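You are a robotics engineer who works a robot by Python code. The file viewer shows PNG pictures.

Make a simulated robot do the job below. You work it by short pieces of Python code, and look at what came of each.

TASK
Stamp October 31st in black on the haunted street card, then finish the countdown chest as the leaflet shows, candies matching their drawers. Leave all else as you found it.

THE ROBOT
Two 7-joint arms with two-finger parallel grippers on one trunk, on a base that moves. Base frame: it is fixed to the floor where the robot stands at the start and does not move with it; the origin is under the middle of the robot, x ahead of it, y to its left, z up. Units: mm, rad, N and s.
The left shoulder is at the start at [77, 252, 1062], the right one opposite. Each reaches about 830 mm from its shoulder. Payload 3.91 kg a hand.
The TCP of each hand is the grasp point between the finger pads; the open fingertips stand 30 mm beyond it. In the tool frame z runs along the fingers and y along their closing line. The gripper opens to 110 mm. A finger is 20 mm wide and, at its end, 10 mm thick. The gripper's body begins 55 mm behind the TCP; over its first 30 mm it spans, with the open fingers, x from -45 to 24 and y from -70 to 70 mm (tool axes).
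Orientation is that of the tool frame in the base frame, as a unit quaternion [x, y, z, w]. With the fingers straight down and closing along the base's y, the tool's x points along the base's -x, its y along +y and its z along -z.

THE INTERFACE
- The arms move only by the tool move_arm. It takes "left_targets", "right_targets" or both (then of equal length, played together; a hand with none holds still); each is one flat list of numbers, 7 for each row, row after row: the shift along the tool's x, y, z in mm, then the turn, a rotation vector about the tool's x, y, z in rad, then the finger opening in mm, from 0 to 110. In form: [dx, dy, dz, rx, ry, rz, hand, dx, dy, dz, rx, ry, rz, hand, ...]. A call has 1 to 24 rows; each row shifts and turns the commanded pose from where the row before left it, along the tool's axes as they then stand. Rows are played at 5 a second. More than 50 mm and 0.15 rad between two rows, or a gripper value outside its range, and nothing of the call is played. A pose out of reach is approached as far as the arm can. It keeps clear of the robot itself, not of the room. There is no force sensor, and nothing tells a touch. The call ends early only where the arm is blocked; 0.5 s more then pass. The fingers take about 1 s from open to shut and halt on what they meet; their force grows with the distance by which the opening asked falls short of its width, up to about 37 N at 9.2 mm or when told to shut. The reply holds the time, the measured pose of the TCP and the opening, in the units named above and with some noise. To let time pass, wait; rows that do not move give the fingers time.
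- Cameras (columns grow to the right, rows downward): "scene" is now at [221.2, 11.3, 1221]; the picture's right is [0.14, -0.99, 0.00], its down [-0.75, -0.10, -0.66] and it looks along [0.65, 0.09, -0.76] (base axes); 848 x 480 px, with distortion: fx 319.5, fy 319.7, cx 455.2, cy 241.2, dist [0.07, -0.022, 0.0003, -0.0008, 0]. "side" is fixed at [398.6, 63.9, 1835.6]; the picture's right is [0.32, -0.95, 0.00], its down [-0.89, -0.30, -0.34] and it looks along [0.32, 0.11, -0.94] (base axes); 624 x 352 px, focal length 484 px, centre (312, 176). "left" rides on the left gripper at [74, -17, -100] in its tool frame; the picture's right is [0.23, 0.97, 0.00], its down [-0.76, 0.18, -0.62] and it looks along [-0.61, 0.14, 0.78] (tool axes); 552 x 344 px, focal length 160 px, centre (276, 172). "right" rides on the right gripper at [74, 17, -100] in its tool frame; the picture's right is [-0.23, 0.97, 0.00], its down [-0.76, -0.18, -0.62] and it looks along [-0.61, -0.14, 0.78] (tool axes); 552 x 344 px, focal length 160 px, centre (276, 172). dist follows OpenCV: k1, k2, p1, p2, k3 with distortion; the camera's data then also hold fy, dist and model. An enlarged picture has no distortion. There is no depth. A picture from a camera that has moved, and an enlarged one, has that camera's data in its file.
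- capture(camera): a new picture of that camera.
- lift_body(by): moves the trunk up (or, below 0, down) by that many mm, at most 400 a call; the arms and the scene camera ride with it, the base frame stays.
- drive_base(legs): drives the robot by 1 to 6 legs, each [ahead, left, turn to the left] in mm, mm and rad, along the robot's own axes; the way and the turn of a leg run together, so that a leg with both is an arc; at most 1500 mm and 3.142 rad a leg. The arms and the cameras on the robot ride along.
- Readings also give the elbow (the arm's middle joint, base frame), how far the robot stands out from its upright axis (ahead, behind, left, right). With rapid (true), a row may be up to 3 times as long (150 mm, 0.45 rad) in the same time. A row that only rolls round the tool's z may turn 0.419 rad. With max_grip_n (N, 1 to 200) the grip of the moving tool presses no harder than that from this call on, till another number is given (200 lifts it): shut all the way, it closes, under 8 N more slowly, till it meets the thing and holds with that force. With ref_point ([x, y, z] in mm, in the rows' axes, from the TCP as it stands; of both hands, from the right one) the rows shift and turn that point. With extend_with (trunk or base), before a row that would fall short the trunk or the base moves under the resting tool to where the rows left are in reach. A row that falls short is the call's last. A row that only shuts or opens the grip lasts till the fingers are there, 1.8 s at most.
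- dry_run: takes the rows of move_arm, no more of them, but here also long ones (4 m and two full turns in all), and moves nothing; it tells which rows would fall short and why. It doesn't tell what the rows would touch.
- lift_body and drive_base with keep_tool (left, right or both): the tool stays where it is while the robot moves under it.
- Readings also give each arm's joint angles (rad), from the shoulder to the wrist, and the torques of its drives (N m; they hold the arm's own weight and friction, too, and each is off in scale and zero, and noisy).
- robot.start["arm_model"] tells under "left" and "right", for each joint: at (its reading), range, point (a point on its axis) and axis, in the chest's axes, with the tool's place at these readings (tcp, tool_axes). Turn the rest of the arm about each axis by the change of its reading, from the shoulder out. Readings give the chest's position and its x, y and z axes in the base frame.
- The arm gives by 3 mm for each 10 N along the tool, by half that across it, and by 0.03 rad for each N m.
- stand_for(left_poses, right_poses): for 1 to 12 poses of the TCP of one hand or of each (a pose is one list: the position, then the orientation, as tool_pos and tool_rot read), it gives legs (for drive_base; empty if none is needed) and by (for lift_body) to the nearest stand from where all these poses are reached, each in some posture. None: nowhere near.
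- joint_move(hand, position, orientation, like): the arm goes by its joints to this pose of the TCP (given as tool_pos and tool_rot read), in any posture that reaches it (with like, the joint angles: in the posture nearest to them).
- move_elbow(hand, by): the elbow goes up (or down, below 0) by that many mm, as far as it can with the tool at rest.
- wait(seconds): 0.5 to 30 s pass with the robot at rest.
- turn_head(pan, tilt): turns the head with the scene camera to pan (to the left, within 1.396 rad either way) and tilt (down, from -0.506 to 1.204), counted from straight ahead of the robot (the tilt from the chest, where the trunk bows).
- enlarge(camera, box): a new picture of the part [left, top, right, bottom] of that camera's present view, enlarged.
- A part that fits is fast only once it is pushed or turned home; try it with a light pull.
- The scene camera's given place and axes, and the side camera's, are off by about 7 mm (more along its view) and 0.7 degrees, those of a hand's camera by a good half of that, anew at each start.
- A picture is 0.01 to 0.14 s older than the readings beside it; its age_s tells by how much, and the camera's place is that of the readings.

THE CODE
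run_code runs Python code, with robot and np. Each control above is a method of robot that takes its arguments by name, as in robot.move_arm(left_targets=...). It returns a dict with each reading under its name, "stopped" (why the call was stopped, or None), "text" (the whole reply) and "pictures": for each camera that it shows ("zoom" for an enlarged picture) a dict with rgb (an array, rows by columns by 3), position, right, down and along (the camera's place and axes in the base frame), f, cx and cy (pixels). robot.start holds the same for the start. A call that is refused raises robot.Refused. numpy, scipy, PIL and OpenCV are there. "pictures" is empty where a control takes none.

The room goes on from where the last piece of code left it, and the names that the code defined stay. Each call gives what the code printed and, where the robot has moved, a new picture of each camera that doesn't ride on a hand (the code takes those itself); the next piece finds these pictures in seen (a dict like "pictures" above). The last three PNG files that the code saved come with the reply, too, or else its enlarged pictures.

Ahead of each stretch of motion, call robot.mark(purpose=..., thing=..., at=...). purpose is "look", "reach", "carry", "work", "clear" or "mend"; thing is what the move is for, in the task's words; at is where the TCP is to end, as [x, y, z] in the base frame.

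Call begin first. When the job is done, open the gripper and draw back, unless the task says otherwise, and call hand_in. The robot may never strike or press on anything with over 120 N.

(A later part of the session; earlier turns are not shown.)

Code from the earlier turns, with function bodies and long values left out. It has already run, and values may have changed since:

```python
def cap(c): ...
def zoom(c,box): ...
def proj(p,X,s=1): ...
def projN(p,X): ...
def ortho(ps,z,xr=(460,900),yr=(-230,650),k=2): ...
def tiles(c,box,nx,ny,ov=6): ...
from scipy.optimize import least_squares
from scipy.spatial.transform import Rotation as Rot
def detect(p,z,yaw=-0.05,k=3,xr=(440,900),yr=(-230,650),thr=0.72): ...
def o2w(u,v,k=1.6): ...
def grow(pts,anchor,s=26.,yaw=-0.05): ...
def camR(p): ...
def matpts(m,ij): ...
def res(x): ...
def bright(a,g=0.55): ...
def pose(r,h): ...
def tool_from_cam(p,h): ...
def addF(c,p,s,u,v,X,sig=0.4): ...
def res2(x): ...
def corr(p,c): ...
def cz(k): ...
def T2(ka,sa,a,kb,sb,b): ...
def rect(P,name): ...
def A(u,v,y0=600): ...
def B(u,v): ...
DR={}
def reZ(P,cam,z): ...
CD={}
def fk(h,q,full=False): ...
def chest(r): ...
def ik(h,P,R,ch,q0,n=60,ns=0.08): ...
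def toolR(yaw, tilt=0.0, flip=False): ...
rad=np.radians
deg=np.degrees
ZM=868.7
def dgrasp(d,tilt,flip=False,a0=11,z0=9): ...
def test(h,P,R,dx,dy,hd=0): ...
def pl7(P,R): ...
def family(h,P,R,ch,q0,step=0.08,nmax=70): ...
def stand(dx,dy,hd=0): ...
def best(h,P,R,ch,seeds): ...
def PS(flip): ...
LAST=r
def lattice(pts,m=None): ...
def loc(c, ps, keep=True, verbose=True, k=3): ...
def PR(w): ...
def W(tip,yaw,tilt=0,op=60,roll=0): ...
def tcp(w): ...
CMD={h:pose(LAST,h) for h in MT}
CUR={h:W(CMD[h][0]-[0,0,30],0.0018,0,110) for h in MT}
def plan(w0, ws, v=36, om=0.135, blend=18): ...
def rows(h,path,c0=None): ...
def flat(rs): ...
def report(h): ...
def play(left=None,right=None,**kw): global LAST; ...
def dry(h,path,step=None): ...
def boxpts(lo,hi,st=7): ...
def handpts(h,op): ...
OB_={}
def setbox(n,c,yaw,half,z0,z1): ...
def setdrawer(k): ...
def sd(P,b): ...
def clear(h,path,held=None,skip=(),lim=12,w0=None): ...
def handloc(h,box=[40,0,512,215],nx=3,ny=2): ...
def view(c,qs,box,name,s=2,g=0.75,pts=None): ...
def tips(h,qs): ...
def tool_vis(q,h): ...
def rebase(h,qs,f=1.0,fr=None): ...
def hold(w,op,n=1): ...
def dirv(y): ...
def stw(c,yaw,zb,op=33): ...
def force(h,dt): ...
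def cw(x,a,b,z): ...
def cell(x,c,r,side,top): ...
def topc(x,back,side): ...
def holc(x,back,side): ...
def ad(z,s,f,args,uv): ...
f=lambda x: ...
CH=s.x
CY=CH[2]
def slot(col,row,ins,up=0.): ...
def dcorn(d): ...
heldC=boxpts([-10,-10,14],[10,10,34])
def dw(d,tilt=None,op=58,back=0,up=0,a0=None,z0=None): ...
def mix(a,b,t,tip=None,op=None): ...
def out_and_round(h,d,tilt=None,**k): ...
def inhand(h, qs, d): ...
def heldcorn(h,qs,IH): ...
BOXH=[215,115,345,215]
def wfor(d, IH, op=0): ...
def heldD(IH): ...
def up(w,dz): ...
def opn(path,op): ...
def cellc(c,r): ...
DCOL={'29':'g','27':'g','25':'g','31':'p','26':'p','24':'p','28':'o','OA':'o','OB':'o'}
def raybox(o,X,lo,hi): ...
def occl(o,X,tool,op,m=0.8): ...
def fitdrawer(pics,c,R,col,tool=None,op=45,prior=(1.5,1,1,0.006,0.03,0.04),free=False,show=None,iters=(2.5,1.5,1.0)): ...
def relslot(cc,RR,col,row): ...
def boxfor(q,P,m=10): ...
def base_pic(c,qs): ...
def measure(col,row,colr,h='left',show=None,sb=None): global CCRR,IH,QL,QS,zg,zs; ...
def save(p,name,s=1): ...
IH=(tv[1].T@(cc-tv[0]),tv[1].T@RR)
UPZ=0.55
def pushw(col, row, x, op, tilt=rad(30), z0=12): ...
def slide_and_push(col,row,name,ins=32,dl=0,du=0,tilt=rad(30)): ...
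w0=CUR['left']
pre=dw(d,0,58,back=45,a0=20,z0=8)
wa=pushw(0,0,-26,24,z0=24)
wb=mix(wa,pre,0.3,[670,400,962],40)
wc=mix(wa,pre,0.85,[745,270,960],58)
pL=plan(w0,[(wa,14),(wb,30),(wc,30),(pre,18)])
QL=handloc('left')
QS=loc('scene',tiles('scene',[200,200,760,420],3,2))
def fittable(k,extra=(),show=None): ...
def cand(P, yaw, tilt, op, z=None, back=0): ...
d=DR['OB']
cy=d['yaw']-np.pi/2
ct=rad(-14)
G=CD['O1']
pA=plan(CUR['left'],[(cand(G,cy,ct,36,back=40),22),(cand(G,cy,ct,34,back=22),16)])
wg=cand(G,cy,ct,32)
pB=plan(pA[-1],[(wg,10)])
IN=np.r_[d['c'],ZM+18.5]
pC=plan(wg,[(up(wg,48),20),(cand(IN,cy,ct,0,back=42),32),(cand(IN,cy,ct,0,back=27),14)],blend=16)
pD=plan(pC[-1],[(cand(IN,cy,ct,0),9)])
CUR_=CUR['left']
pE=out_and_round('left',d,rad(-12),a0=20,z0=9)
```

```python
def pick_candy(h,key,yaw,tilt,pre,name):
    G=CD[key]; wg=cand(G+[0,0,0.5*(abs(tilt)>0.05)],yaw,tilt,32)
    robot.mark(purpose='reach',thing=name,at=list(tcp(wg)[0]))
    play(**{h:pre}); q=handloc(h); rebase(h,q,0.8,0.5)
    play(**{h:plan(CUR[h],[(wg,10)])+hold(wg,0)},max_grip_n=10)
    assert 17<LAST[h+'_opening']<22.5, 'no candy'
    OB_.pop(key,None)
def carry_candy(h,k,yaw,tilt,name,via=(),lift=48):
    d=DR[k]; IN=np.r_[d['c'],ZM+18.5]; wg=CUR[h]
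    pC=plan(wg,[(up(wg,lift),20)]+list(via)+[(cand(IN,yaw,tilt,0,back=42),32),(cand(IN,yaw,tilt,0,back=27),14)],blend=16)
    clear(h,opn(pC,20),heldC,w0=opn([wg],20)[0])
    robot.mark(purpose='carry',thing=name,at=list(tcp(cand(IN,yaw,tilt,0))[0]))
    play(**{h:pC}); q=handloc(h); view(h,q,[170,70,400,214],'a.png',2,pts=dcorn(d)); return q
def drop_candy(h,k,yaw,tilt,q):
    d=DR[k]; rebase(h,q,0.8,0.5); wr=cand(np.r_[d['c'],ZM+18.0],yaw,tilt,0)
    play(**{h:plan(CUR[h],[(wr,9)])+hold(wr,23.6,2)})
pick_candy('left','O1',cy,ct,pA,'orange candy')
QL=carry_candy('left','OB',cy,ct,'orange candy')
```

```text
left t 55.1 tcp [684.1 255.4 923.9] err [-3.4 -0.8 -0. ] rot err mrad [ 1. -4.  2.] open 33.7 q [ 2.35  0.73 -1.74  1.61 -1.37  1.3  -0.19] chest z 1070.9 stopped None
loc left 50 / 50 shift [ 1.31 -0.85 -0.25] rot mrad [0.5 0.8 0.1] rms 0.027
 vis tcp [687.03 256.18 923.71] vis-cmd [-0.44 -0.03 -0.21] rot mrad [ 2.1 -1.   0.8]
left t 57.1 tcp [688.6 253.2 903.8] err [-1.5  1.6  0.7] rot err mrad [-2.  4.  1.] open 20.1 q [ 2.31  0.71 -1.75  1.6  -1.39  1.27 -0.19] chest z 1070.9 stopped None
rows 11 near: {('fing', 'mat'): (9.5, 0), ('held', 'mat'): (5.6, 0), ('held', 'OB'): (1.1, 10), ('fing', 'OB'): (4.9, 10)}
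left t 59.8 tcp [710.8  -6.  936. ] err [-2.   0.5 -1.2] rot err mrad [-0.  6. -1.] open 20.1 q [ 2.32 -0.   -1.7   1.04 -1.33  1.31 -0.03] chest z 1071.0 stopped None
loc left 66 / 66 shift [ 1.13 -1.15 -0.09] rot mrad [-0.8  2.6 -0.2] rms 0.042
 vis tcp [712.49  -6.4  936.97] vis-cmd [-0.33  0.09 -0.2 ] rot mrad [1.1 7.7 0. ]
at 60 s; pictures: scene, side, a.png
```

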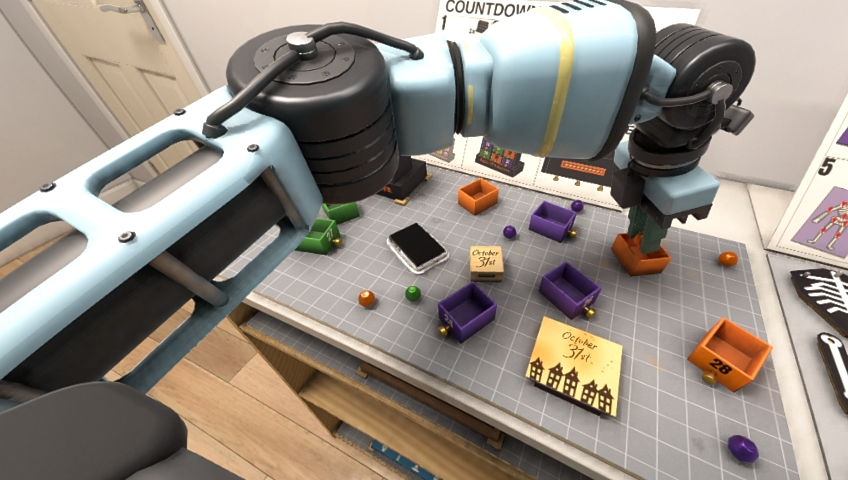

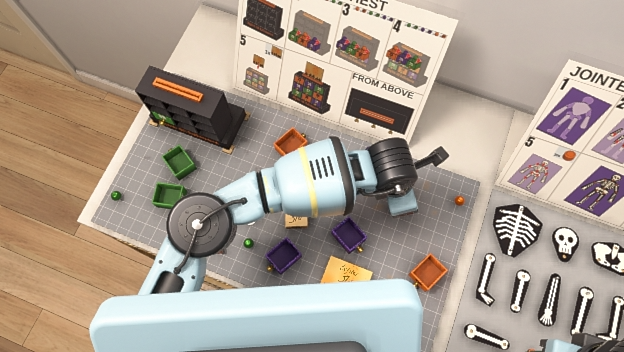

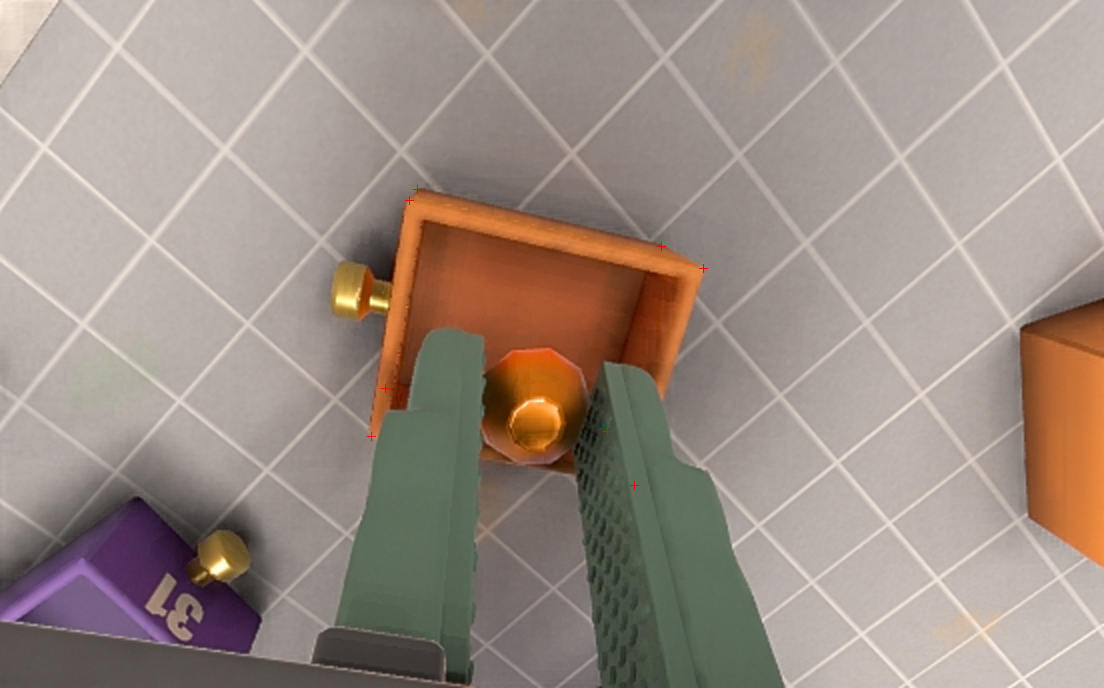

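```python
drop_candy('left','OB',cy,ct,QL)
def out_and_round(h,d,tilt=None,**k):
    w0=CUR[h]; pre=dw(d,tilt,back=24,**k); w1=w0.copy(); w1[:3]-=toolR(w0[3],w0[4])[:,2]*(909-w0[2])/np.cos(w0[4])
    mid=mix(w1,pre,0.8,np.r_[(0.25*w1[:2]+0.75*pre[:2]),918],58)
    return plan(w0,[(w1,14),(mid,20),(pre,12)],blend=8)
t1=rad(-12); pE=out_and_round('left',d,t1,a0=20,z0=9); clear('left',pE[2:],w0=pE[1])
robot.mark(purpose='reach',thing='drawer 30',at=list(tcp(dw(d,t1,a0=20,z0=9))[0]))
play(left=pE); QL=handloc('left')
z1=view('left',QL,[180,60,400,200],'a.png',2,pts=dcorn(d))
# a place to set it down, facing the robot
for c,y in [((690,240),10),((692,238),0),((695,235),20),((690,0),0)]:
    ds=dict(c=np.array(c,float),yaw=rad(y),z=ZM); IHn=(tcp(dw(ds,t1,a0=20,z0=9))[1].T@(np.r_[ds['c'],ZM]-tcp(dw(ds,t1,a0=20,z0=9))[0]),tcp(dw(ds,t1,a0=20,z0=9))[1].T@Rot.from_euler('z',ds['yaw']).as_matrix())
    print(c,y); clear('left',[dw(ds,t1,a0=20,z0=9)],heldD(IHn),skip=['OB','OBk'],w0=dw(ds,t1,a0=20,z0=9),lim=20); clear('left',[dw(ds)],skip=['OB','OBk'],w0=dw(ds,t1,a0=20,z0=9),lim=20)
```

```text
left t 61.0 tcp [712.9 -12.8 910.7] err [-3.1 -0.6  0.2] rot err mrad [ 3. -4.  0.] open 23.3 q [ 2.28 -0.02 -1.72  1.03 -1.36  1.27 -0.02] chest z 1071.0 stopped None
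rows 12 near: {('fing', 'OB'): (4.2, 0)}
left t 64.9 tcp [713.3 -19.3 932. ] err [-2.4 -0.1  1.5] rot err mrad [-1. -2. -2.] open 57.5 q [ 2.24 -0.23 -1.57  0.79 -1.69  1.62  1.52] chest z 1073.3 stopped None
loc left 58 / 58 shift [ 1.13 -0.66  0.17] rot mrad [-1.2  0.  -3.5] rms 0.037
 vis tcp [714.88 -19.62 931.64] vis-cmd [-0.85 -0.46  1.12] rot mrad [-3.3  2.3 -1.7]
(690, 240) 10
rows 1 near: {('fing', 'pad'): (14.1, 0), ('fing', 'mat'): (6.9, 0), ('held', 'OA'): (11.7, 0), ('held', 'pad'): (17.1, 0), ('held', 'mat'): (0.0, 0)}
rows 1 near: {('fing', 'pad'): (3.7, 0), ('fing', 'mat'): (4.3, 0), ('fing', 'stamp'): (17.0, 0)}
(692, 238) 0
rows 1 near: {('fing', 'P1'): (19.1, 0), ('fing', 'mat'): (6.9, 0), ('held', 'OA'): (11.0, 0), ('held', 'pad'): (16.4, 0), ('held', 'mat'): (0.0, 0)}
rows 1 near: {('fing', 'pad'): (7.9, 0), ('fing', 'mat'): (4.3, 0), ('fing', 'stamp'): (13.0, 0)}
(695, 235) 20
rows 1 near: {('fing', 'P1'): (15.8, 0), ('fing', 'pad'): (18.4, 0), ('fing', 'mat'): (6.9, 0), ('held', 'OA'): (6.2, 0), ('held', 'mat'): (0.0, 0)}
rows 1 near: {('fing', 'P1'): (12.9, 0), ('fing', 'pad'): (8.1, 0), ('fing', 'mat'): (4.3, 0)}
(690, 0) 0
rows 1 near: {('fing', 'mat'): (6.9, 0), ('held', 'mat'): (0.0, 0)}
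rows 1 near: {('fing', 'mat'): (4.3, 0), ('fing', '26'): (18.3, 0)}
at 65 s; pictures: scene, side, a.png
```

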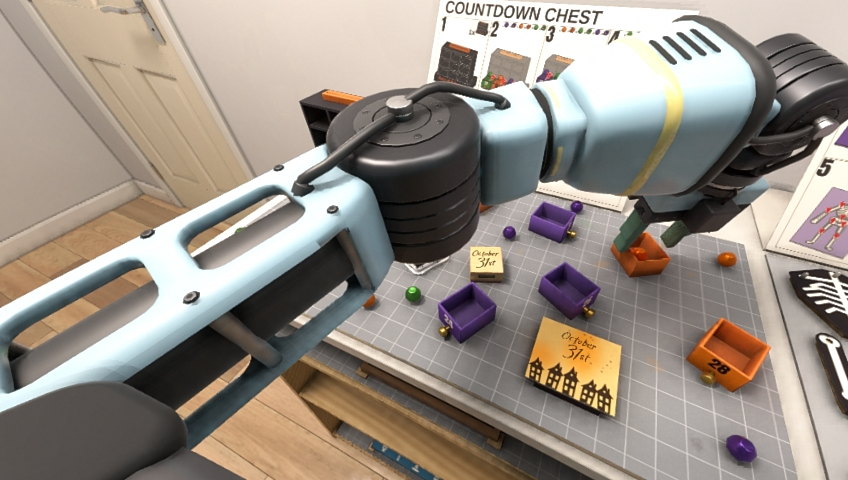

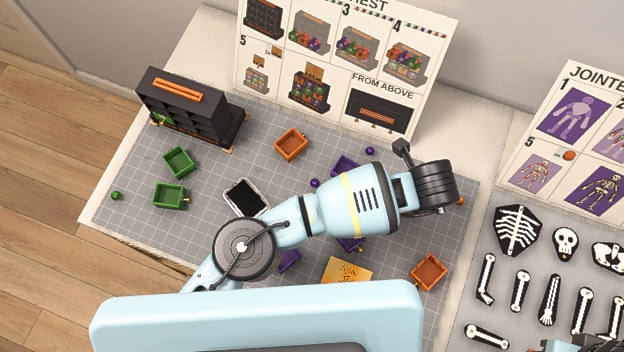

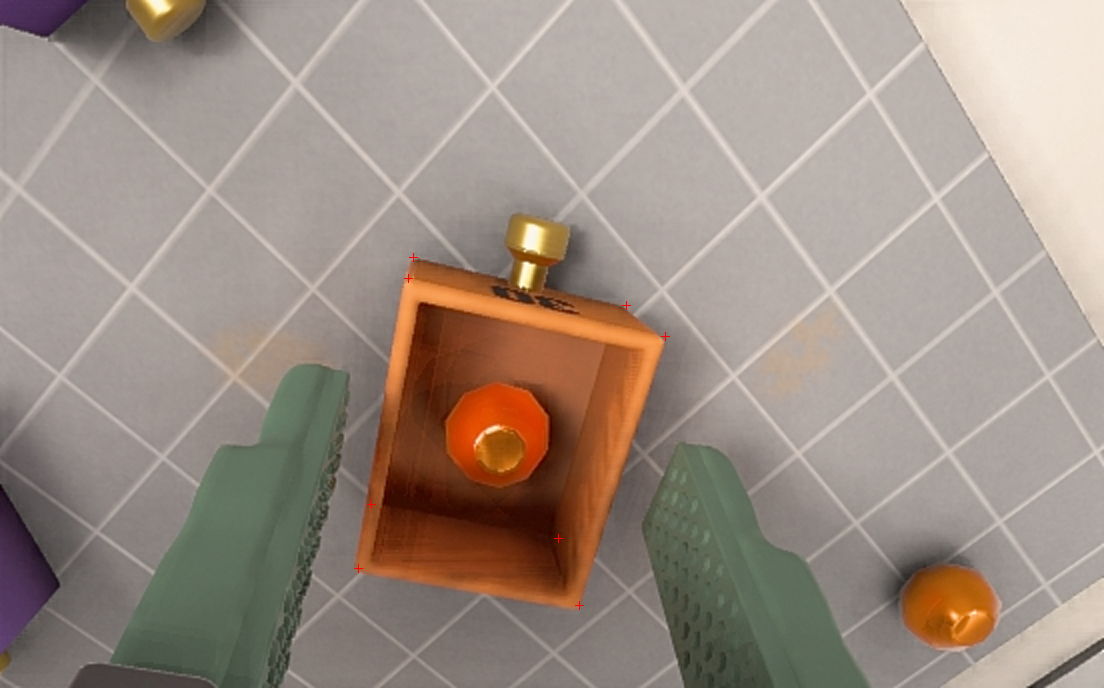

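```python
def grasp_drawer(h,k,q,tilt=None,force_n=18,**kw):
    d=DR[k]; rebase(h,q,0.8,0.5); wg=dw(d,tilt,**kw); wg[6]=min(wg[6],CUR[h][6])
    play(**{h:plan(CUR[h],[(wg,9)])+hold(wg,0)},max_grip_n=force_n)
    assert 43<LAST[h+'_opening']<47.5,'no drawer'
    OB_.pop(k,None);OB_.pop(k+'k',None)
    q=handloc(h); return q,inhand(h,q,d)
QL,IH=grasp_drawer('left','OB',QL,t1,a0=20,z0=9)
ds=dict(c=np.array([693.,237.]),yaw=rad(2),z=ZM); wS=wfor(ds,IH); w0=CUR['left']
pL=plan(w0,[(up(w0,50),18),(up(wS,50),30),(up(wS,8),14),(up(wS,0.2),4)],blend=14)
clear('left',opn(pL,45),heldD(IH),w0=opn([w0],45)[0]); dry('left',pL)
robot.mark(purpose='carry',thing='drawer 30',at=list(tcp(wS)[0]))
play(left=pL[:-3]); QL=handloc('left'); rebase('left',QL,0.8,0.6)
play(left=pL[-3:]+hold(pL[-1],54))
DR['OB']=ds; setdrawer('OB')
robot.mark(purpose='reach',thing='drawer 30',at=list(tcp(dw(ds))[0]))
play(left=plan(CUR['left'],[(dw(ds,op=54),10)]))
QL=handloc('left'); z1=view('left',QL,BOXH,'a.png',2,0.6,pts=dcorn(ds))
```

```text
left t 67.0 tcp [719.5 -16.4 907.8] err [-0.6  0.3  0.8] rot err mrad [-1. -0. -2.] open 45.4 q [ 2.2  -0.23 -1.59  0.78 -1.71  1.58  1.52] chest z 1073.3 stopped None
loc left 39 / 39 shift [0.61 1.06 0.31] rot mrad [ 0.3 -0.1 -1. ] rms 0.035
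 vis tcp [720.49 -16.06 906.02] vis-cmd [ 0.42  0.64 -1.02] rot mrad [-1.1  0.3 -1.9]
rows 34 near: {('held', 'mat'): (0.2, 33), ('held', 'OA'): (9.9, 30), ('fing', 'mat'): (6.1, 33)}
left hand would fall short: row 1 (row 1: the arm would meet the robot's body; short by 18.0 mm and 0.0 rad; another posture of the arm reaches the last pose; with extend_with the robot looks for a place from which the rows are in reach)
clock: 67.7
left_tool_pos: [719.2, -15.8, 927.0]
left_tool_rot: [0.962, 0.253, 0.101, -0.026]
left_opening: 45.4
left_joint angles: [2.231, -0.234, -1.571, 0.763, -1.698, 1.609, 1.501]
left_joint torques: [19.99, 0.43, 5.82, -0.66, -0.13, 0.1, -0.03]
left_elbow: [493.3, 206.0, 1095.3]
left hand out of reach, approached as far as the arm can: row 2 (row 2: the arm would meet the robot's body; short by 15.0 mm and 0.0 rad)
right_tool_pos: [479.3, -290.6, 1061.0]
right_tool_rot: [-0.003, 1.0, 0.001, 0.0]
right_opening: 59.9
right_joint angles: [2.454, 1.262, -1.297, 2.11, -1.157, 2.002, -2.189]
right_joint torques: [10.46, -3.47, 6.86, -2.24, 0.01, 0.01, 0.0]
right_elbow: [299.3, -500.7, 1112.5]
left joints allow a turn about the tool's z of: [0.175, -1.571]
trunk travel left (down, up): [-325.0, 189.0]
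robot x, y, heading: [98.9, 59.9, 0.007]
stands out: [676.0, 311.0, 318.0, 632.0]
chest position: [161.3, 60.4, 1073.3]
chest axes: [[0.8462, 0.0014, -0.5329], [-0.0017, 1.0, 0.0], [0.5329, 0.0009, 0.8462]]
head pan, tilt: [0.379, 0.778]
left t 67.7 tcp [719.2 -15.8 927. ] err [  15.7 -132.8  -29.5] rot err mrad [  -1.    1. 1802.] open 45.4 q [ 2.23 -0.23 -1.57  0.76 -1.7   1.61  1.5 ] chest z 1073.3 stopped None
Traceback (most recent call last):
  File "code46", line 12, in <module>
    play(left=pL[:-3]); QL=handloc('left'); rebase('left',QL,0.8,0.6)
    ~~~~^^^^^^^^^^^^^^
  File "code21", line 75, in play
    print(LAST['text']); [report(h) for h in P]; raise RuntimeError('short')
                                                 ^^^^^^^^^^^^^^^^^^^^^^^^^^^
RuntimeError: short
at 68 s; pictures: scene, side, 335_zoom.png, 336_zoom.png, 337_zoom.png
```

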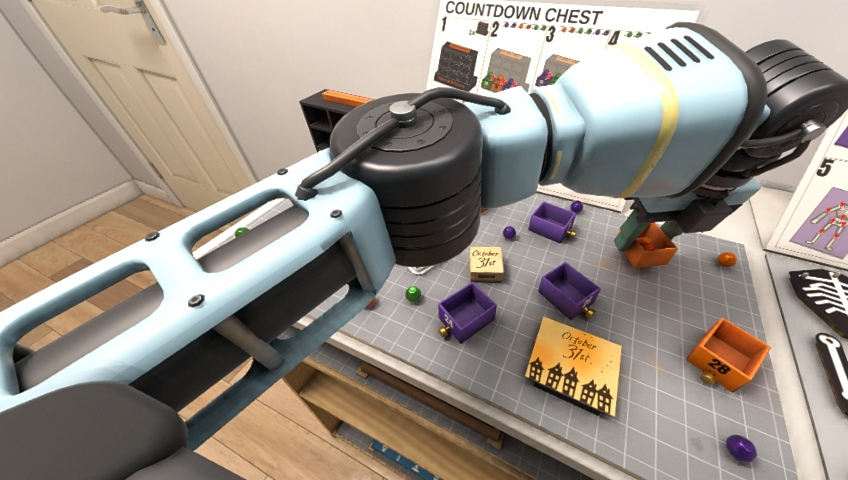

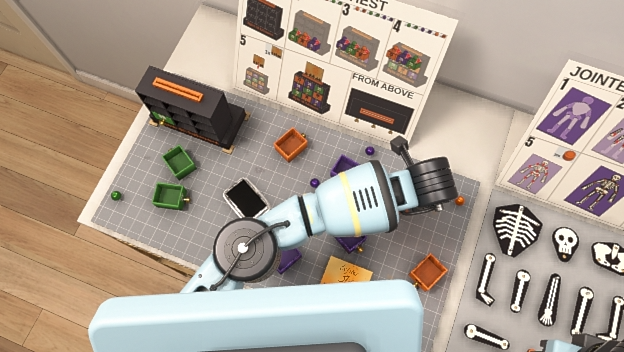

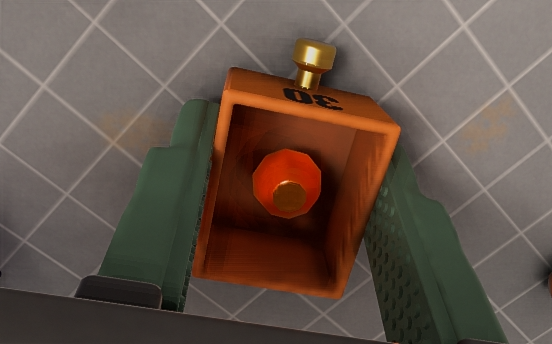

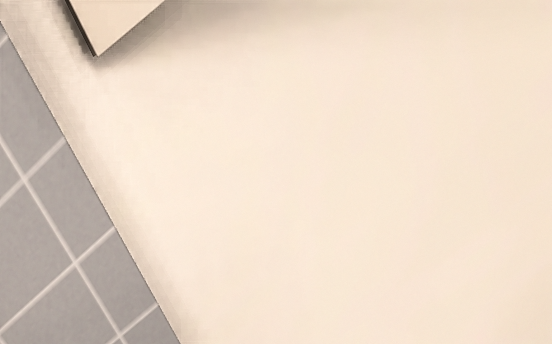

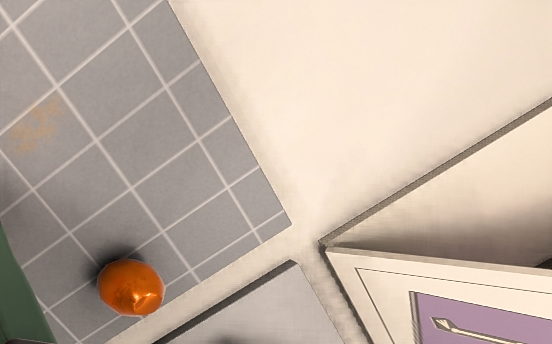

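```python
def resync(h,q,yaw0,op):
    p,R=tool_vis(q[0],h); CMD[h]=(p,R)
    v=least_squares(lambda v:Rot.from_matrix(PR(np.r_[0,0,0,v,0])[1]@R.T).as_rotvec(),[yaw0,0,0]).x
    CUR[h]=np.r_[p+30*R[:,2],v,op]
def dry(h,path,step=None):
    step=step or int(np.ceil(len(path)/23)); pp=list(path[step-1::step])
    if (len(path))%step: pp.append(path[-1])
    t=robot.dry_run(**{h+'_targets':flat(rows(h,pp))})['text']; print(t)
    if 'every row is in reach' not in t: raise RuntimeError('dry run fell short')
QL=handloc('left'); resync('left',QL,rad(209),0); w0=CUR['left']; print(w0)
wa=mix(w0,wS,0.12,[715,25,924],0)
pL=plan(w0,[(wa,20),(up(wS,48),30),(up(wS,8),14),(up(wS,0.2),4)],blend=14)
clear('left',opn(pL,45),heldD(IH),w0=opn([w0],45)[0]); dry('left',pL)
play(left=pL[:-3]); QL=handloc('left'); rebase('left',QL,0.8,0.6)
play(left=pL[-3:]+hold(pL[-1],54))
DR['OB']=ds; setdrawer('OB')
robot.mark(purpose='reach',thing='drawer 30',at=list(tcp(dw(ds))[0]))
play(left=plan(CUR['left'],[(dw(ds,op=54),10)]))
QL=handloc('left'); z1=view('left',QL,BOXH,'a.png',2,0.6,pts=dcorn(ds))
```

```text
loc left 43 / 43 shift [ 1.15 -0.11  0.01] rot mrad [ 0.2 -0.6 -1. ] rms 0.044
 vis tcp [720.71 -16.06 926.24] vis-cmd [  17.18 -133.06  -30.29] rot mrad [  -1.     1.2 1801.5]
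[726.13 -13.04 896.89   3.66  -0.21  -0.     0.  ]
rows 31 near: {('held', 'OA'): (9.9, 27), ('held', 'mat'): (0.2, 30), ('fing', 'mat'): (6.1, 30)}
every row is in reach
left t 74.3 tcp [688.8 237.  932.9] err [-2.3  0.1  1.5] rot err mrad [ 0. -4.  3.] open 45.4 q [ 2.2   0.45 -1.51  1.23 -1.39  1.81 -2.3 ] chest z 1076.6 stopped None
loc left 63 / 63 shift [-0.52  0.66 -0.27] rot mrad [ 0.5  1.3 -0.5] rms 0.034
 vis tcp [690.89 236.45 933.07] vis-cmd [-0.17 -0.48  1.69] rot mrad [ 2.5 -3.6  4.1]
left t 75.7 tcp [688.8 236.9 907.7] err [-2.3 -0.   1.5] rot err mrad [ 4. -0.  1.] open 54.6 q [ 2.15  0.46 -1.52  1.24 -1.42  1.78 -2.31] chest z 1076.6 stopped None
left t 77.1 tcp [662.3 236.9 904.7] err [-1.5  0.9  0.3] rot err mrad [-0. -1.  4.] open 54.6 q [ 2.21  0.73 -1.61  1.95 -1.94  1.43 -1.85] chest z 1069.6 stopped None
loc left 42 / 42 shift [-0.02 -0.79  0.12] rot mrad [ 0.4  2.7 -1. ] rms 0.042
 vis tcp [662.11 236.01 904.09] vis-cmd [-1.73  0.02 -0.3 ] rot mrad [-0.8 -2.   3.7]
at 77 s; pictures: scene, side, a.png
```

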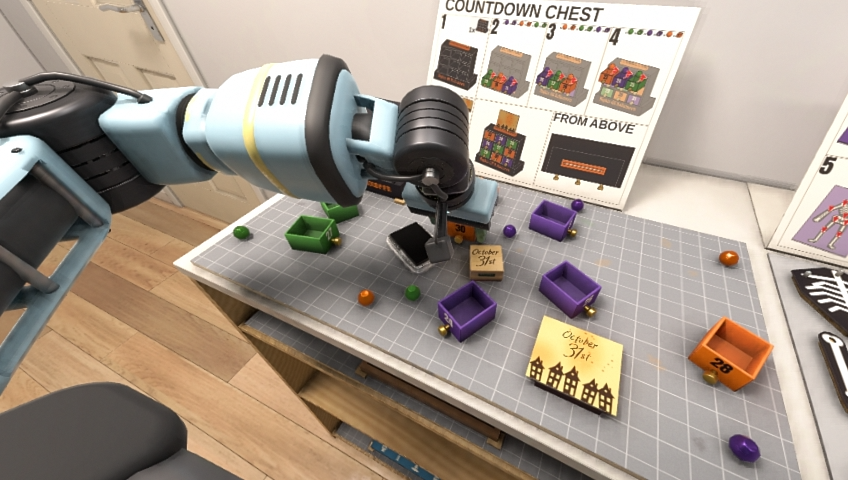

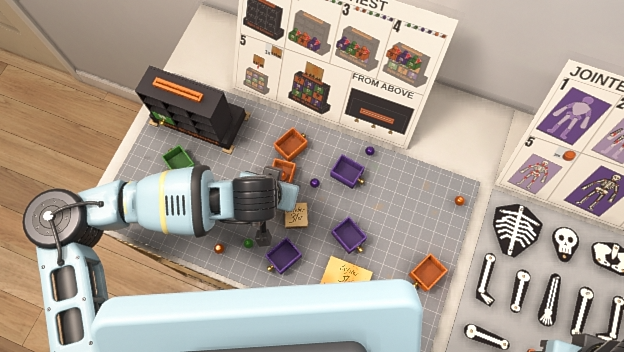

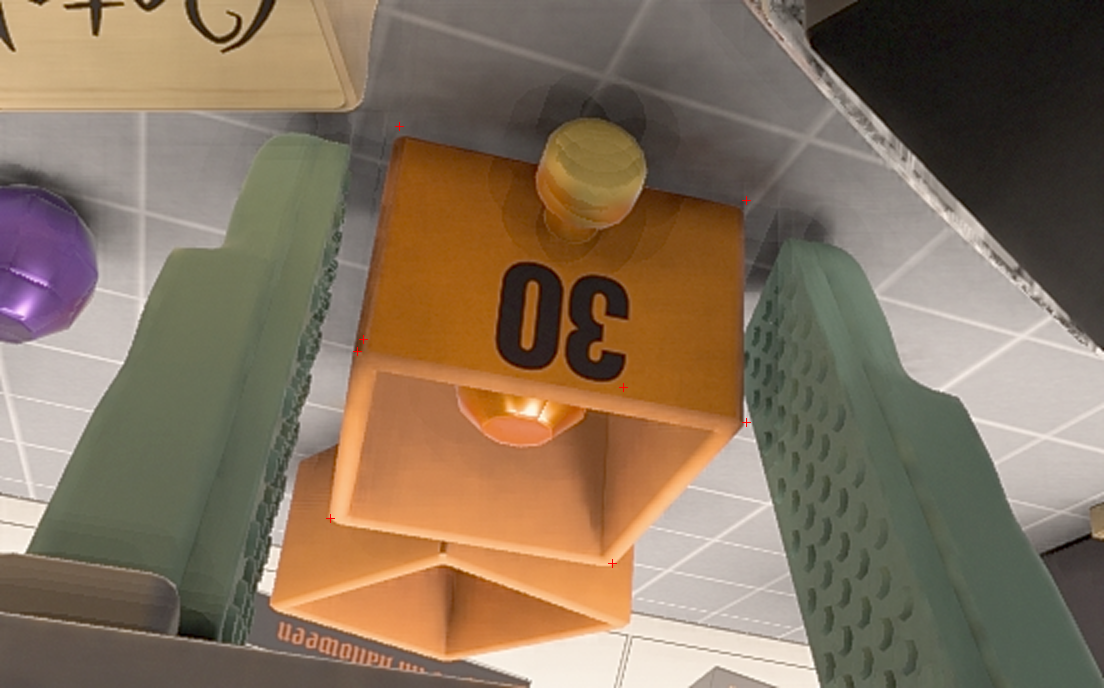

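```python
ds['c']=ds['c']+[1.2,0]
QL,IH=grasp_drawer('left','OB',QL)
def carry_drawer(k,col,row,name,via=(),lift=None):
    w0=CUR['left']; zt=slot(col,row,0)['z']-ZM; lift=lift or 47
    wA=wfor(slot(col,row,-42,7),IH); wB=wfor(slot(col,row,-26,UPZ+0.3),IH); wC=wfor(slot(col,row,-6,UPZ),IH)
    pL=plan(w0,[(up(w0,lift),18)]+list(via)+[(wA,30),(wB,12),(wC,8)],blend=14)
    clear('left',opn(pL,45),heldD(IH),w0=opn([w0],45)[0]); dry('left',pL+[wfor(slot(col,row,32,UPZ),IH)]+[pushw(col,row,1.6,20)]); return pL
def go_slot(pL,k,col,row,name):
    robot.mark(purpose='carry',thing=name,at=list(tcp(wfor(slot(col,row,32,UPZ),IH))[0]))
    play(left=pL); measure(col,row,DCOL[k]); rebase('left',QL)
    play(left=plan(CUR['left'],[(wfor(slot(col,row,-1.9,UPZ),IH),2.5)])); return measure(col,row,DCOL[k],show='a.png')
wv=mix(CUR['left'],wfor(slot(1,0,-42,7),IH),0.5,[640,320,926],0)
pL=carry_drawer('OB',1,0,'drawer 30',via=[(wv,30)])
```

```text
left t 78.2 tcp [662.7 235.8 905.3] err [-2.3 -0.2  0.9] rot err mrad [-0. -1. -6.] open 45.6 q [ 2.21  0.72 -1.6   1.94 -1.93  1.43 -1.87] chest z 1069.6 stopped None
loc left 42 / 42 shift [-0.35 -0.2   0.07] rot mrad [ 1.4  1.4 -1.6] rms 0.042
 vis tcp [664.31 235.63 903.48] vis-cmd [-0.73 -0.36 -0.91] rot mrad [-1.8 -1.8 -3.6]
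rows 14 near: {('fing', 'mat'): (10.2, 0), ('held', 'OA'): (8.0, 0), ('held', 'mat'): (6.7, 0), ('held', '25'): (5.0, 13), ('fing', '25'): (8.4, 13), ('held', 'chest'): (6.5, 13), ('held', 'cbase'): (6.7, 13)}
every row is in reach
at 78 s; pictures: scene, side, 370_zoom.png, 371_zoom.png, 372_zoom.png
```

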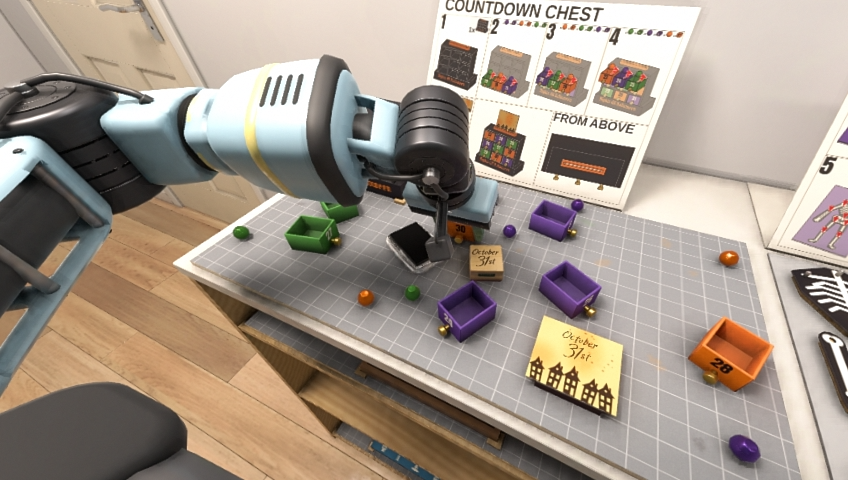

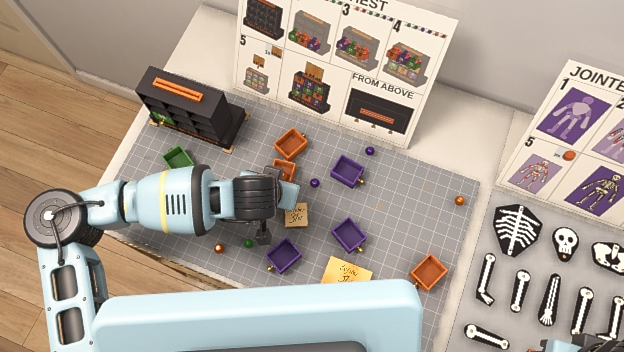

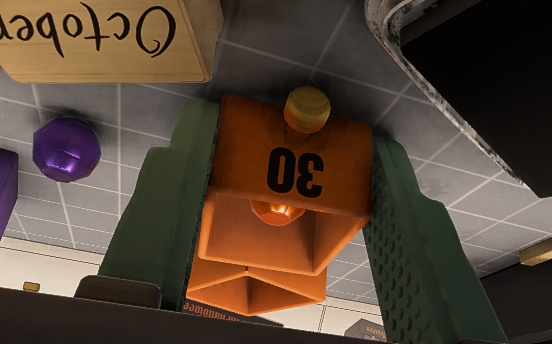

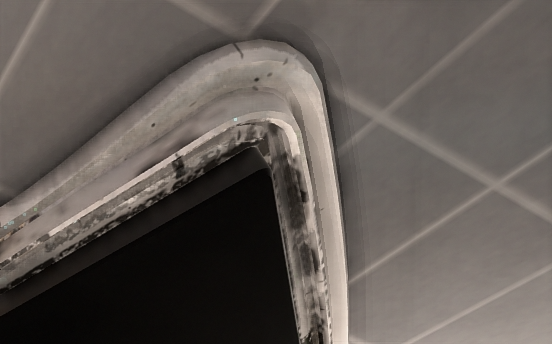

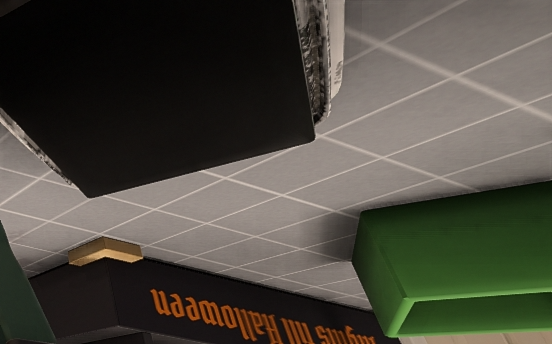

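```python
from scipy.optimize import least_squares as _ls
def least_squares(f,x,**k):
    if k.get('loss')=='cauchy':
        k.pop('loss')
        def g(x):
            r=f(x); d=r[:-10]; return np.r_[np.sign(d)*np.sqrt(np.log1p(d*d)),r[-10:]]
        s=_ls(g,x,**k); s.fun=f(s.x); return s
    return _ls(f,x,**k)
go_slot(pL,'OB',1,0,'drawer 30')
```

```text
left t 81.5 tcp [657.6 463.1 941.4] err [-1.8 -0.9  0.9] rot err mrad [3. 0. 3.] open 45.4 q [ 2.23  1.25 -1.53  1.85 -1.74  1.32 -2.58] chest z 1072.9 stopped None
loc left 59 / 60 shift [-0.42 -0.18 -0.52] rot mrad [ 1.9 -0.1 -0.3] rms 0.047
 vis tcp [659.79 463.68 940.87] vis-cmd [ 0.42 -0.29  0.34] rot mrad [ 2.6 -0.1  1.3]
fit n 203 [121, 82] med 0.1 shift [0.35 0.21 0.2 ] rot deg [ 0.16 -0.35  0.12]
rear (in,left,up) [-5.22  0.16  1.26] front [-60.22  -0.02   0.93] roll,pitch,yaw deg [ 0.31 -0.35  0.19]
left t 82.4 tcp [661.9 464.6 942. ] err [-1.4  0.9  1.5] rot err mrad [ 4.  4. -6.] open 45.4 q [ 2.22  1.23 -1.52  1.83 -1.73  1.32 -2.6 ] chest z 1072.9 stopped None
loc left 59 / 59 shift [ 0.19 -0.54 -0.73] rot mrad [ 1.5 -0.4 -0.5] rms 0.047
 vis tcp [664.27 463.49 940.69] vis-cmd [ 0.95 -0.2   0.18] rot mrad [ 1.7  2.  -4.2]
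fit n 209 [124, 85] med 0.1 shift [-0.01 -0.03 -0.03] rot deg [-0.01 -0.01 -0.12]
rear (in,left,up) [-1.02 -0.41  0.59] front [-56.02  -0.06   0.7 ] roll,pitch,yaw deg [ 0.08  0.11 -0.37]
at 82 s; pictures: scene, side, a.png
```

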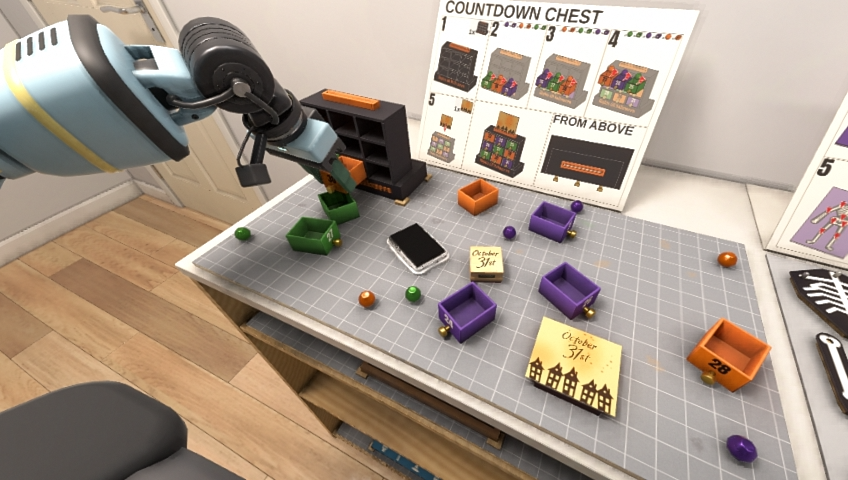

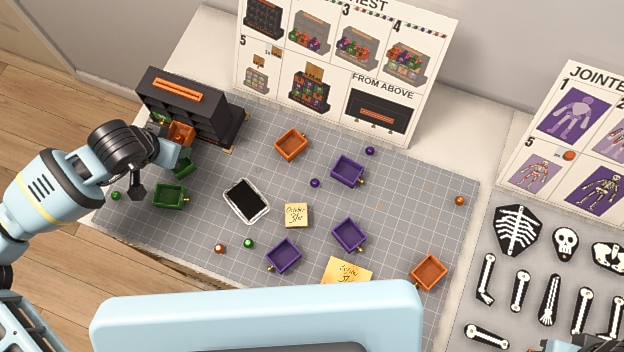

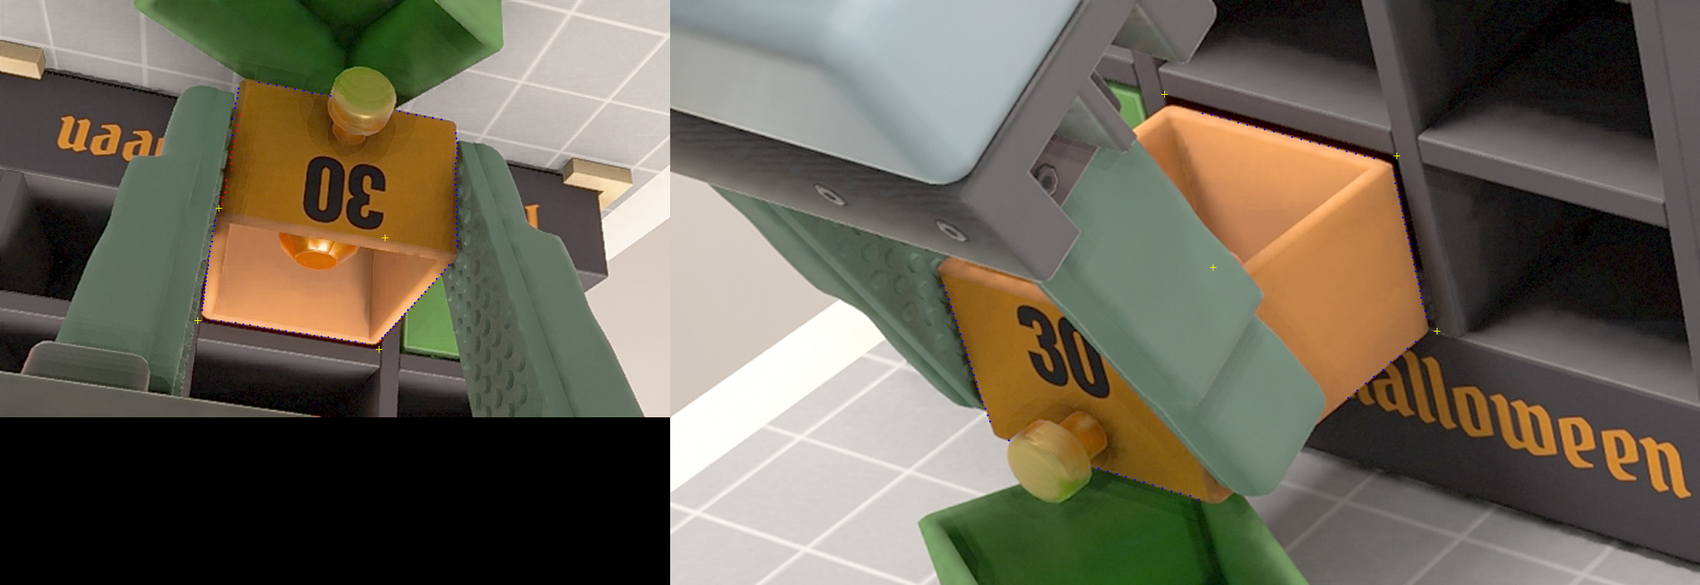

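```python
def enter(k,col,row,name,xs=(0.6,2.8,5.5),f=0.8,**kw):
    global QL
    rebase('left',QL,f,0.5)
    play(left=[wfor(slot(col,row,x,UPZ),IH) for x in xs])
    r=measure(col,row,DCOL[k],show='a.png')
    if r[0]<xs[-1]-1.6 or abs(r[1])>1.5 or not -0.8<r[2]<2: print('NOT ENTERED'); return False
    rebase('left',QL,0.6,0.5)
    ok=slide_and_push(col,row,name,**kw)
    if ok:
        DR[k]=slot(col,row,55.6); setdrawer(k); del OB_[k]
        QL=handloc('left'); view('left',QL,BOXH,'b.png',2,0.5,pts=cellc(col,row))
    return ok
enter('OB',1,0,'drawer 30')
```

```text
left t 83.2 tcp [669.6 462.9 941.5] err [-1.1 -0.3  1. ] rot err mrad [-4.  5. -1.] open 45.4 q [ 2.22  1.22 -1.52  1.8  -1.72  1.32 -2.6 ] chest z 1072.9 stopped None
loc left 56 / 56 shift [ 0.26  1.34 -0.83] rot mrad [ 0.7  0.1 -0.1] rms 0.042
 vis tcp [670.69 462.96 940.94] vis-cmd [-0.03 -0.22  0.4 ] rot mrad [-3.4  1.8 -1. ]
fit n 159 [116, 43] med 0.13 shift [-0.14  0.05 -0.31] rot deg [-0.01  1.02  0.25]
rear (in,left,up) [ 5.28 -0.23  0.06] front [-49.71  -0.42   1.12] roll,pitch,yaw deg [-0.21  1.11  0.19]
left t 84.5 tcp [694.7 461.8 941. ] err [-2.   0.1  0.8] rot err mrad [-1. -1. -0.] open 45.4 q [ 2.2   1.16 -1.52  1.72 -1.74  1.29 -2.62] chest z 1072.9 stopped None
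left t 85.0 tcp [694.6 461.8 941.1] err [-2.1  0.1  0.9] rot err mrad [-1. -1. -0.] open 54.6 q [ 2.2   1.16 -1.52  1.72 -1.74  1.29 -2.62] chest z 1072.9 stopped None
left t 89.1 tcp [696.8 462.  943.4] err [-3.8  0.6  0.2] rot err mrad [-2.  6. -1.] open 19.5 q [ 2.23  1.18 -1.55  1.75 -1.78  1.22 -2.6 ] chest z 1072.3 stopped None
loc left 36 / 36 shift [ 0.55 -0.61 -0.65] rot mrad [ 0.7 -1.7 -0.9] rms 0.039
 vis tcp [699.4  461.78 942.01] vis-cmd [-1.25  0.36 -1.17] rot mrad [-3.5  1.3 -1.9]
at 89 s; pictures: scene, side, a.png, b.png
```

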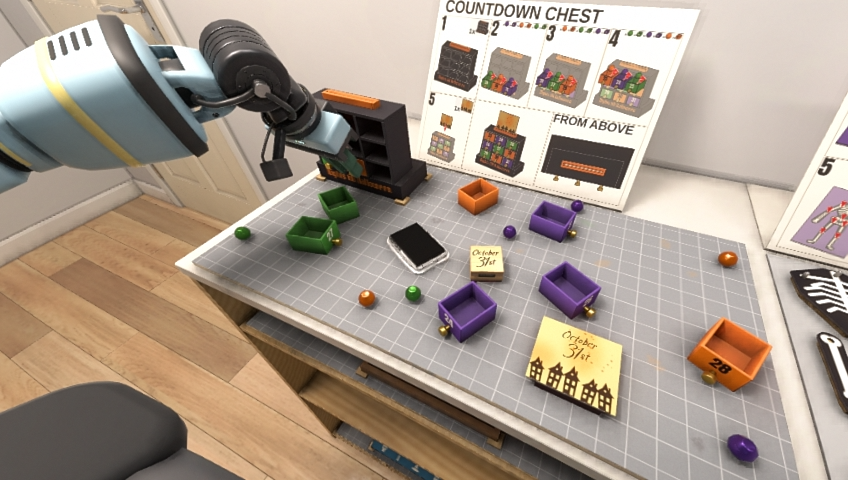

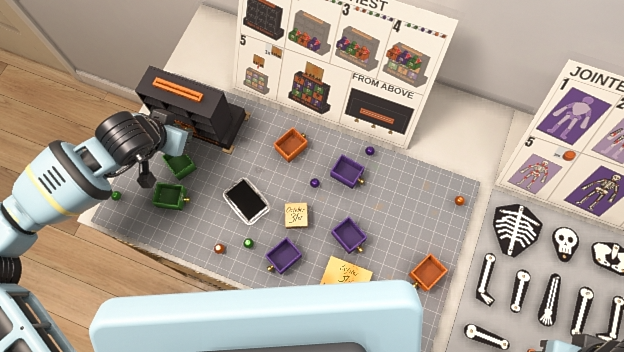

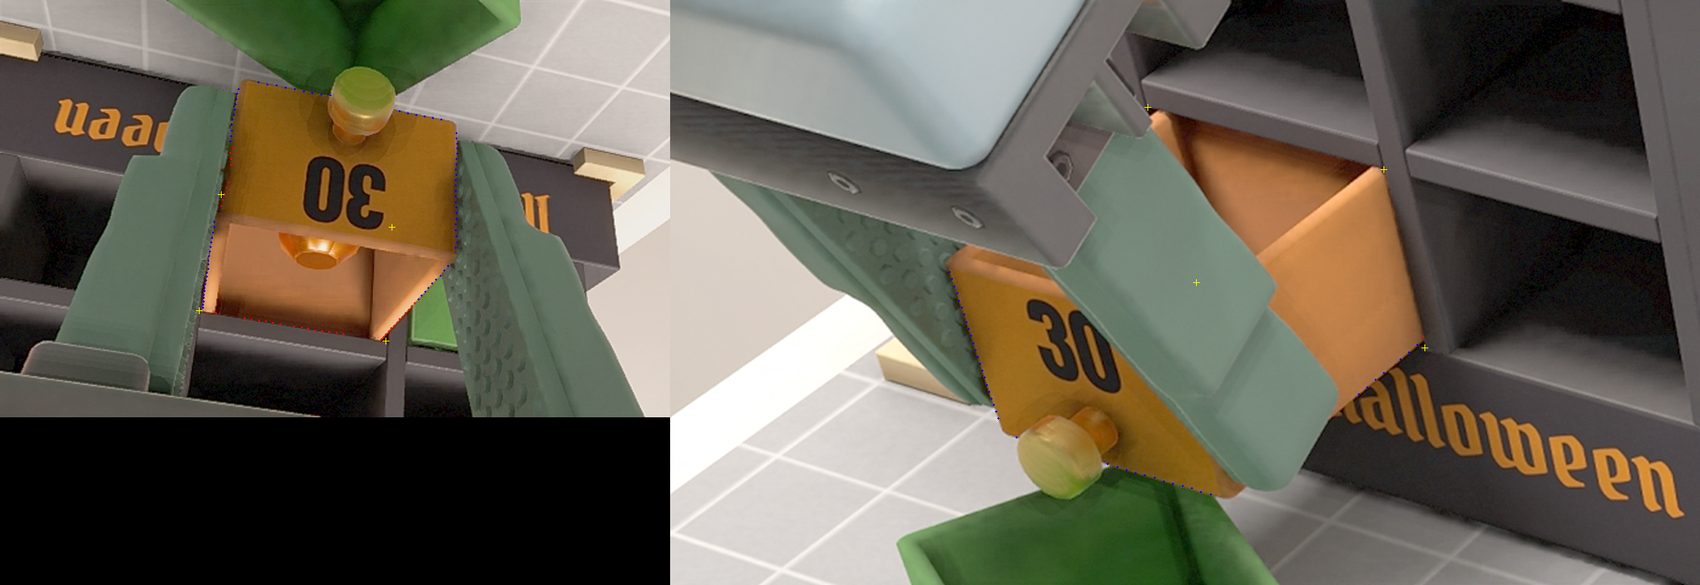

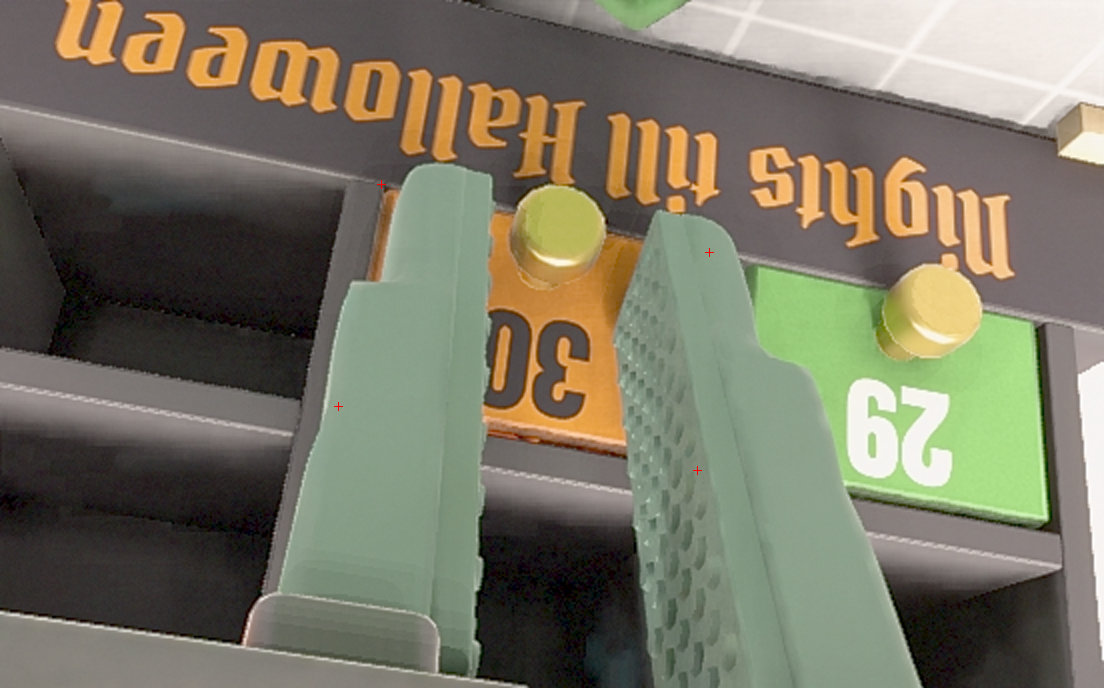

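```python
def enter(k,col,row,name,xs=(0.6,2.8,5.5),f=0.8,**kw):
    global QL,IH
    rebase('left',QL,f,0.5)
    play(left=[wfor(slot(col,row,x,UPZ),IH) for x in xs]); keep=IH
    r=measure(col,row,DCOL[k],show='a.png'); IH=keep
    if r[0]<xs[-1]-1.6 or abs(r[1])>1.5 or not -1.2<r[2]<2: print('NOT ENTERED'); return False
    rebase('left',QL,0.6,0.5)
    ok=slide_and_push(col,row,name,**kw)
    if ok:
        DR[k]=slot(col,row,55.6); setdrawer(k); del OB_[k]
        QL=handloc('left'); view('left',QL,BOXH,'b.png',1.5,0.5,pts=cellc(col,row))
    return ok
def nomIH(tilt=None,**k):
    d0=dict(c=np.zeros(2),yaw=0.,z=ZM); p,R=tcp(dw(d0,tilt,**k)); return R.T@(np.array([0,0,ZM])-p),R.T
def rehearse(h,pre,key,k,cy,ct,col,row,tilt=None,after=None):
    d=DR[k]; G=CD[key]; IN=np.r_[d['c'],ZM+18.5]; wg=cand(G,cy,ct,32)
    clear(h,pre+[wg],skip=[key])
    seq=[pre[len(pre)//3],pre[2*len(pre)//3],pre[-1],wg,up(wg,48),cand(IN,cy,ct,0,back=42),cand(IN,cy,ct,0),cand(IN,cy,ct,0,back=30)]
    if col is not None:
        g=dw(d,tilt); seq+=[mix(seq[-1],dw(d,tilt,back=24),0.8,op=58),dw(d,tilt,back=24),g]+(after or [up(g,47)])+[wfor(slot(col,row,-42,7),nomIH(tilt)),wfor(slot(col,row,32,0.5),nomIH(tilt)),pushw(col,row,1.6,20)]
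        clear(h,[g],skip=[k,k+'k',key],w0=dw(d,tilt,back=24))
    dry(h,seq)
def nopics(): save(np.zeros((8,8,3),np.uint8),'x.png')
d=DR['31']; cy=d['yaw']-np.pi/2; ct=rad(20); G=CD['P2']; w0=CUR['left']
wa=pushw(1,0,-26,24,z0=26); pre=cand(G,cy,ct,34,back=24)
pA=plan(w0,[(wa,14),(mix(wa,pre,0.3,[672,350,950],30),32),(mix(wa,pre,0.9,[775,100,945],34),32),(pre,16)])
rehearse('left',pA,'P2','31',cy,ct,2,0)
```

```text
rows 19 near: {('fing', 'chest'): (2.9, 0), ('fing', 'OBk'): (4.3, 0), ('fing', 'mat'): (1.5, 18)}
rows 1 near: {('fing', 'mat'): (4.3, 0)}
every row is in reach
at 89 s; pictures: scene, side
```

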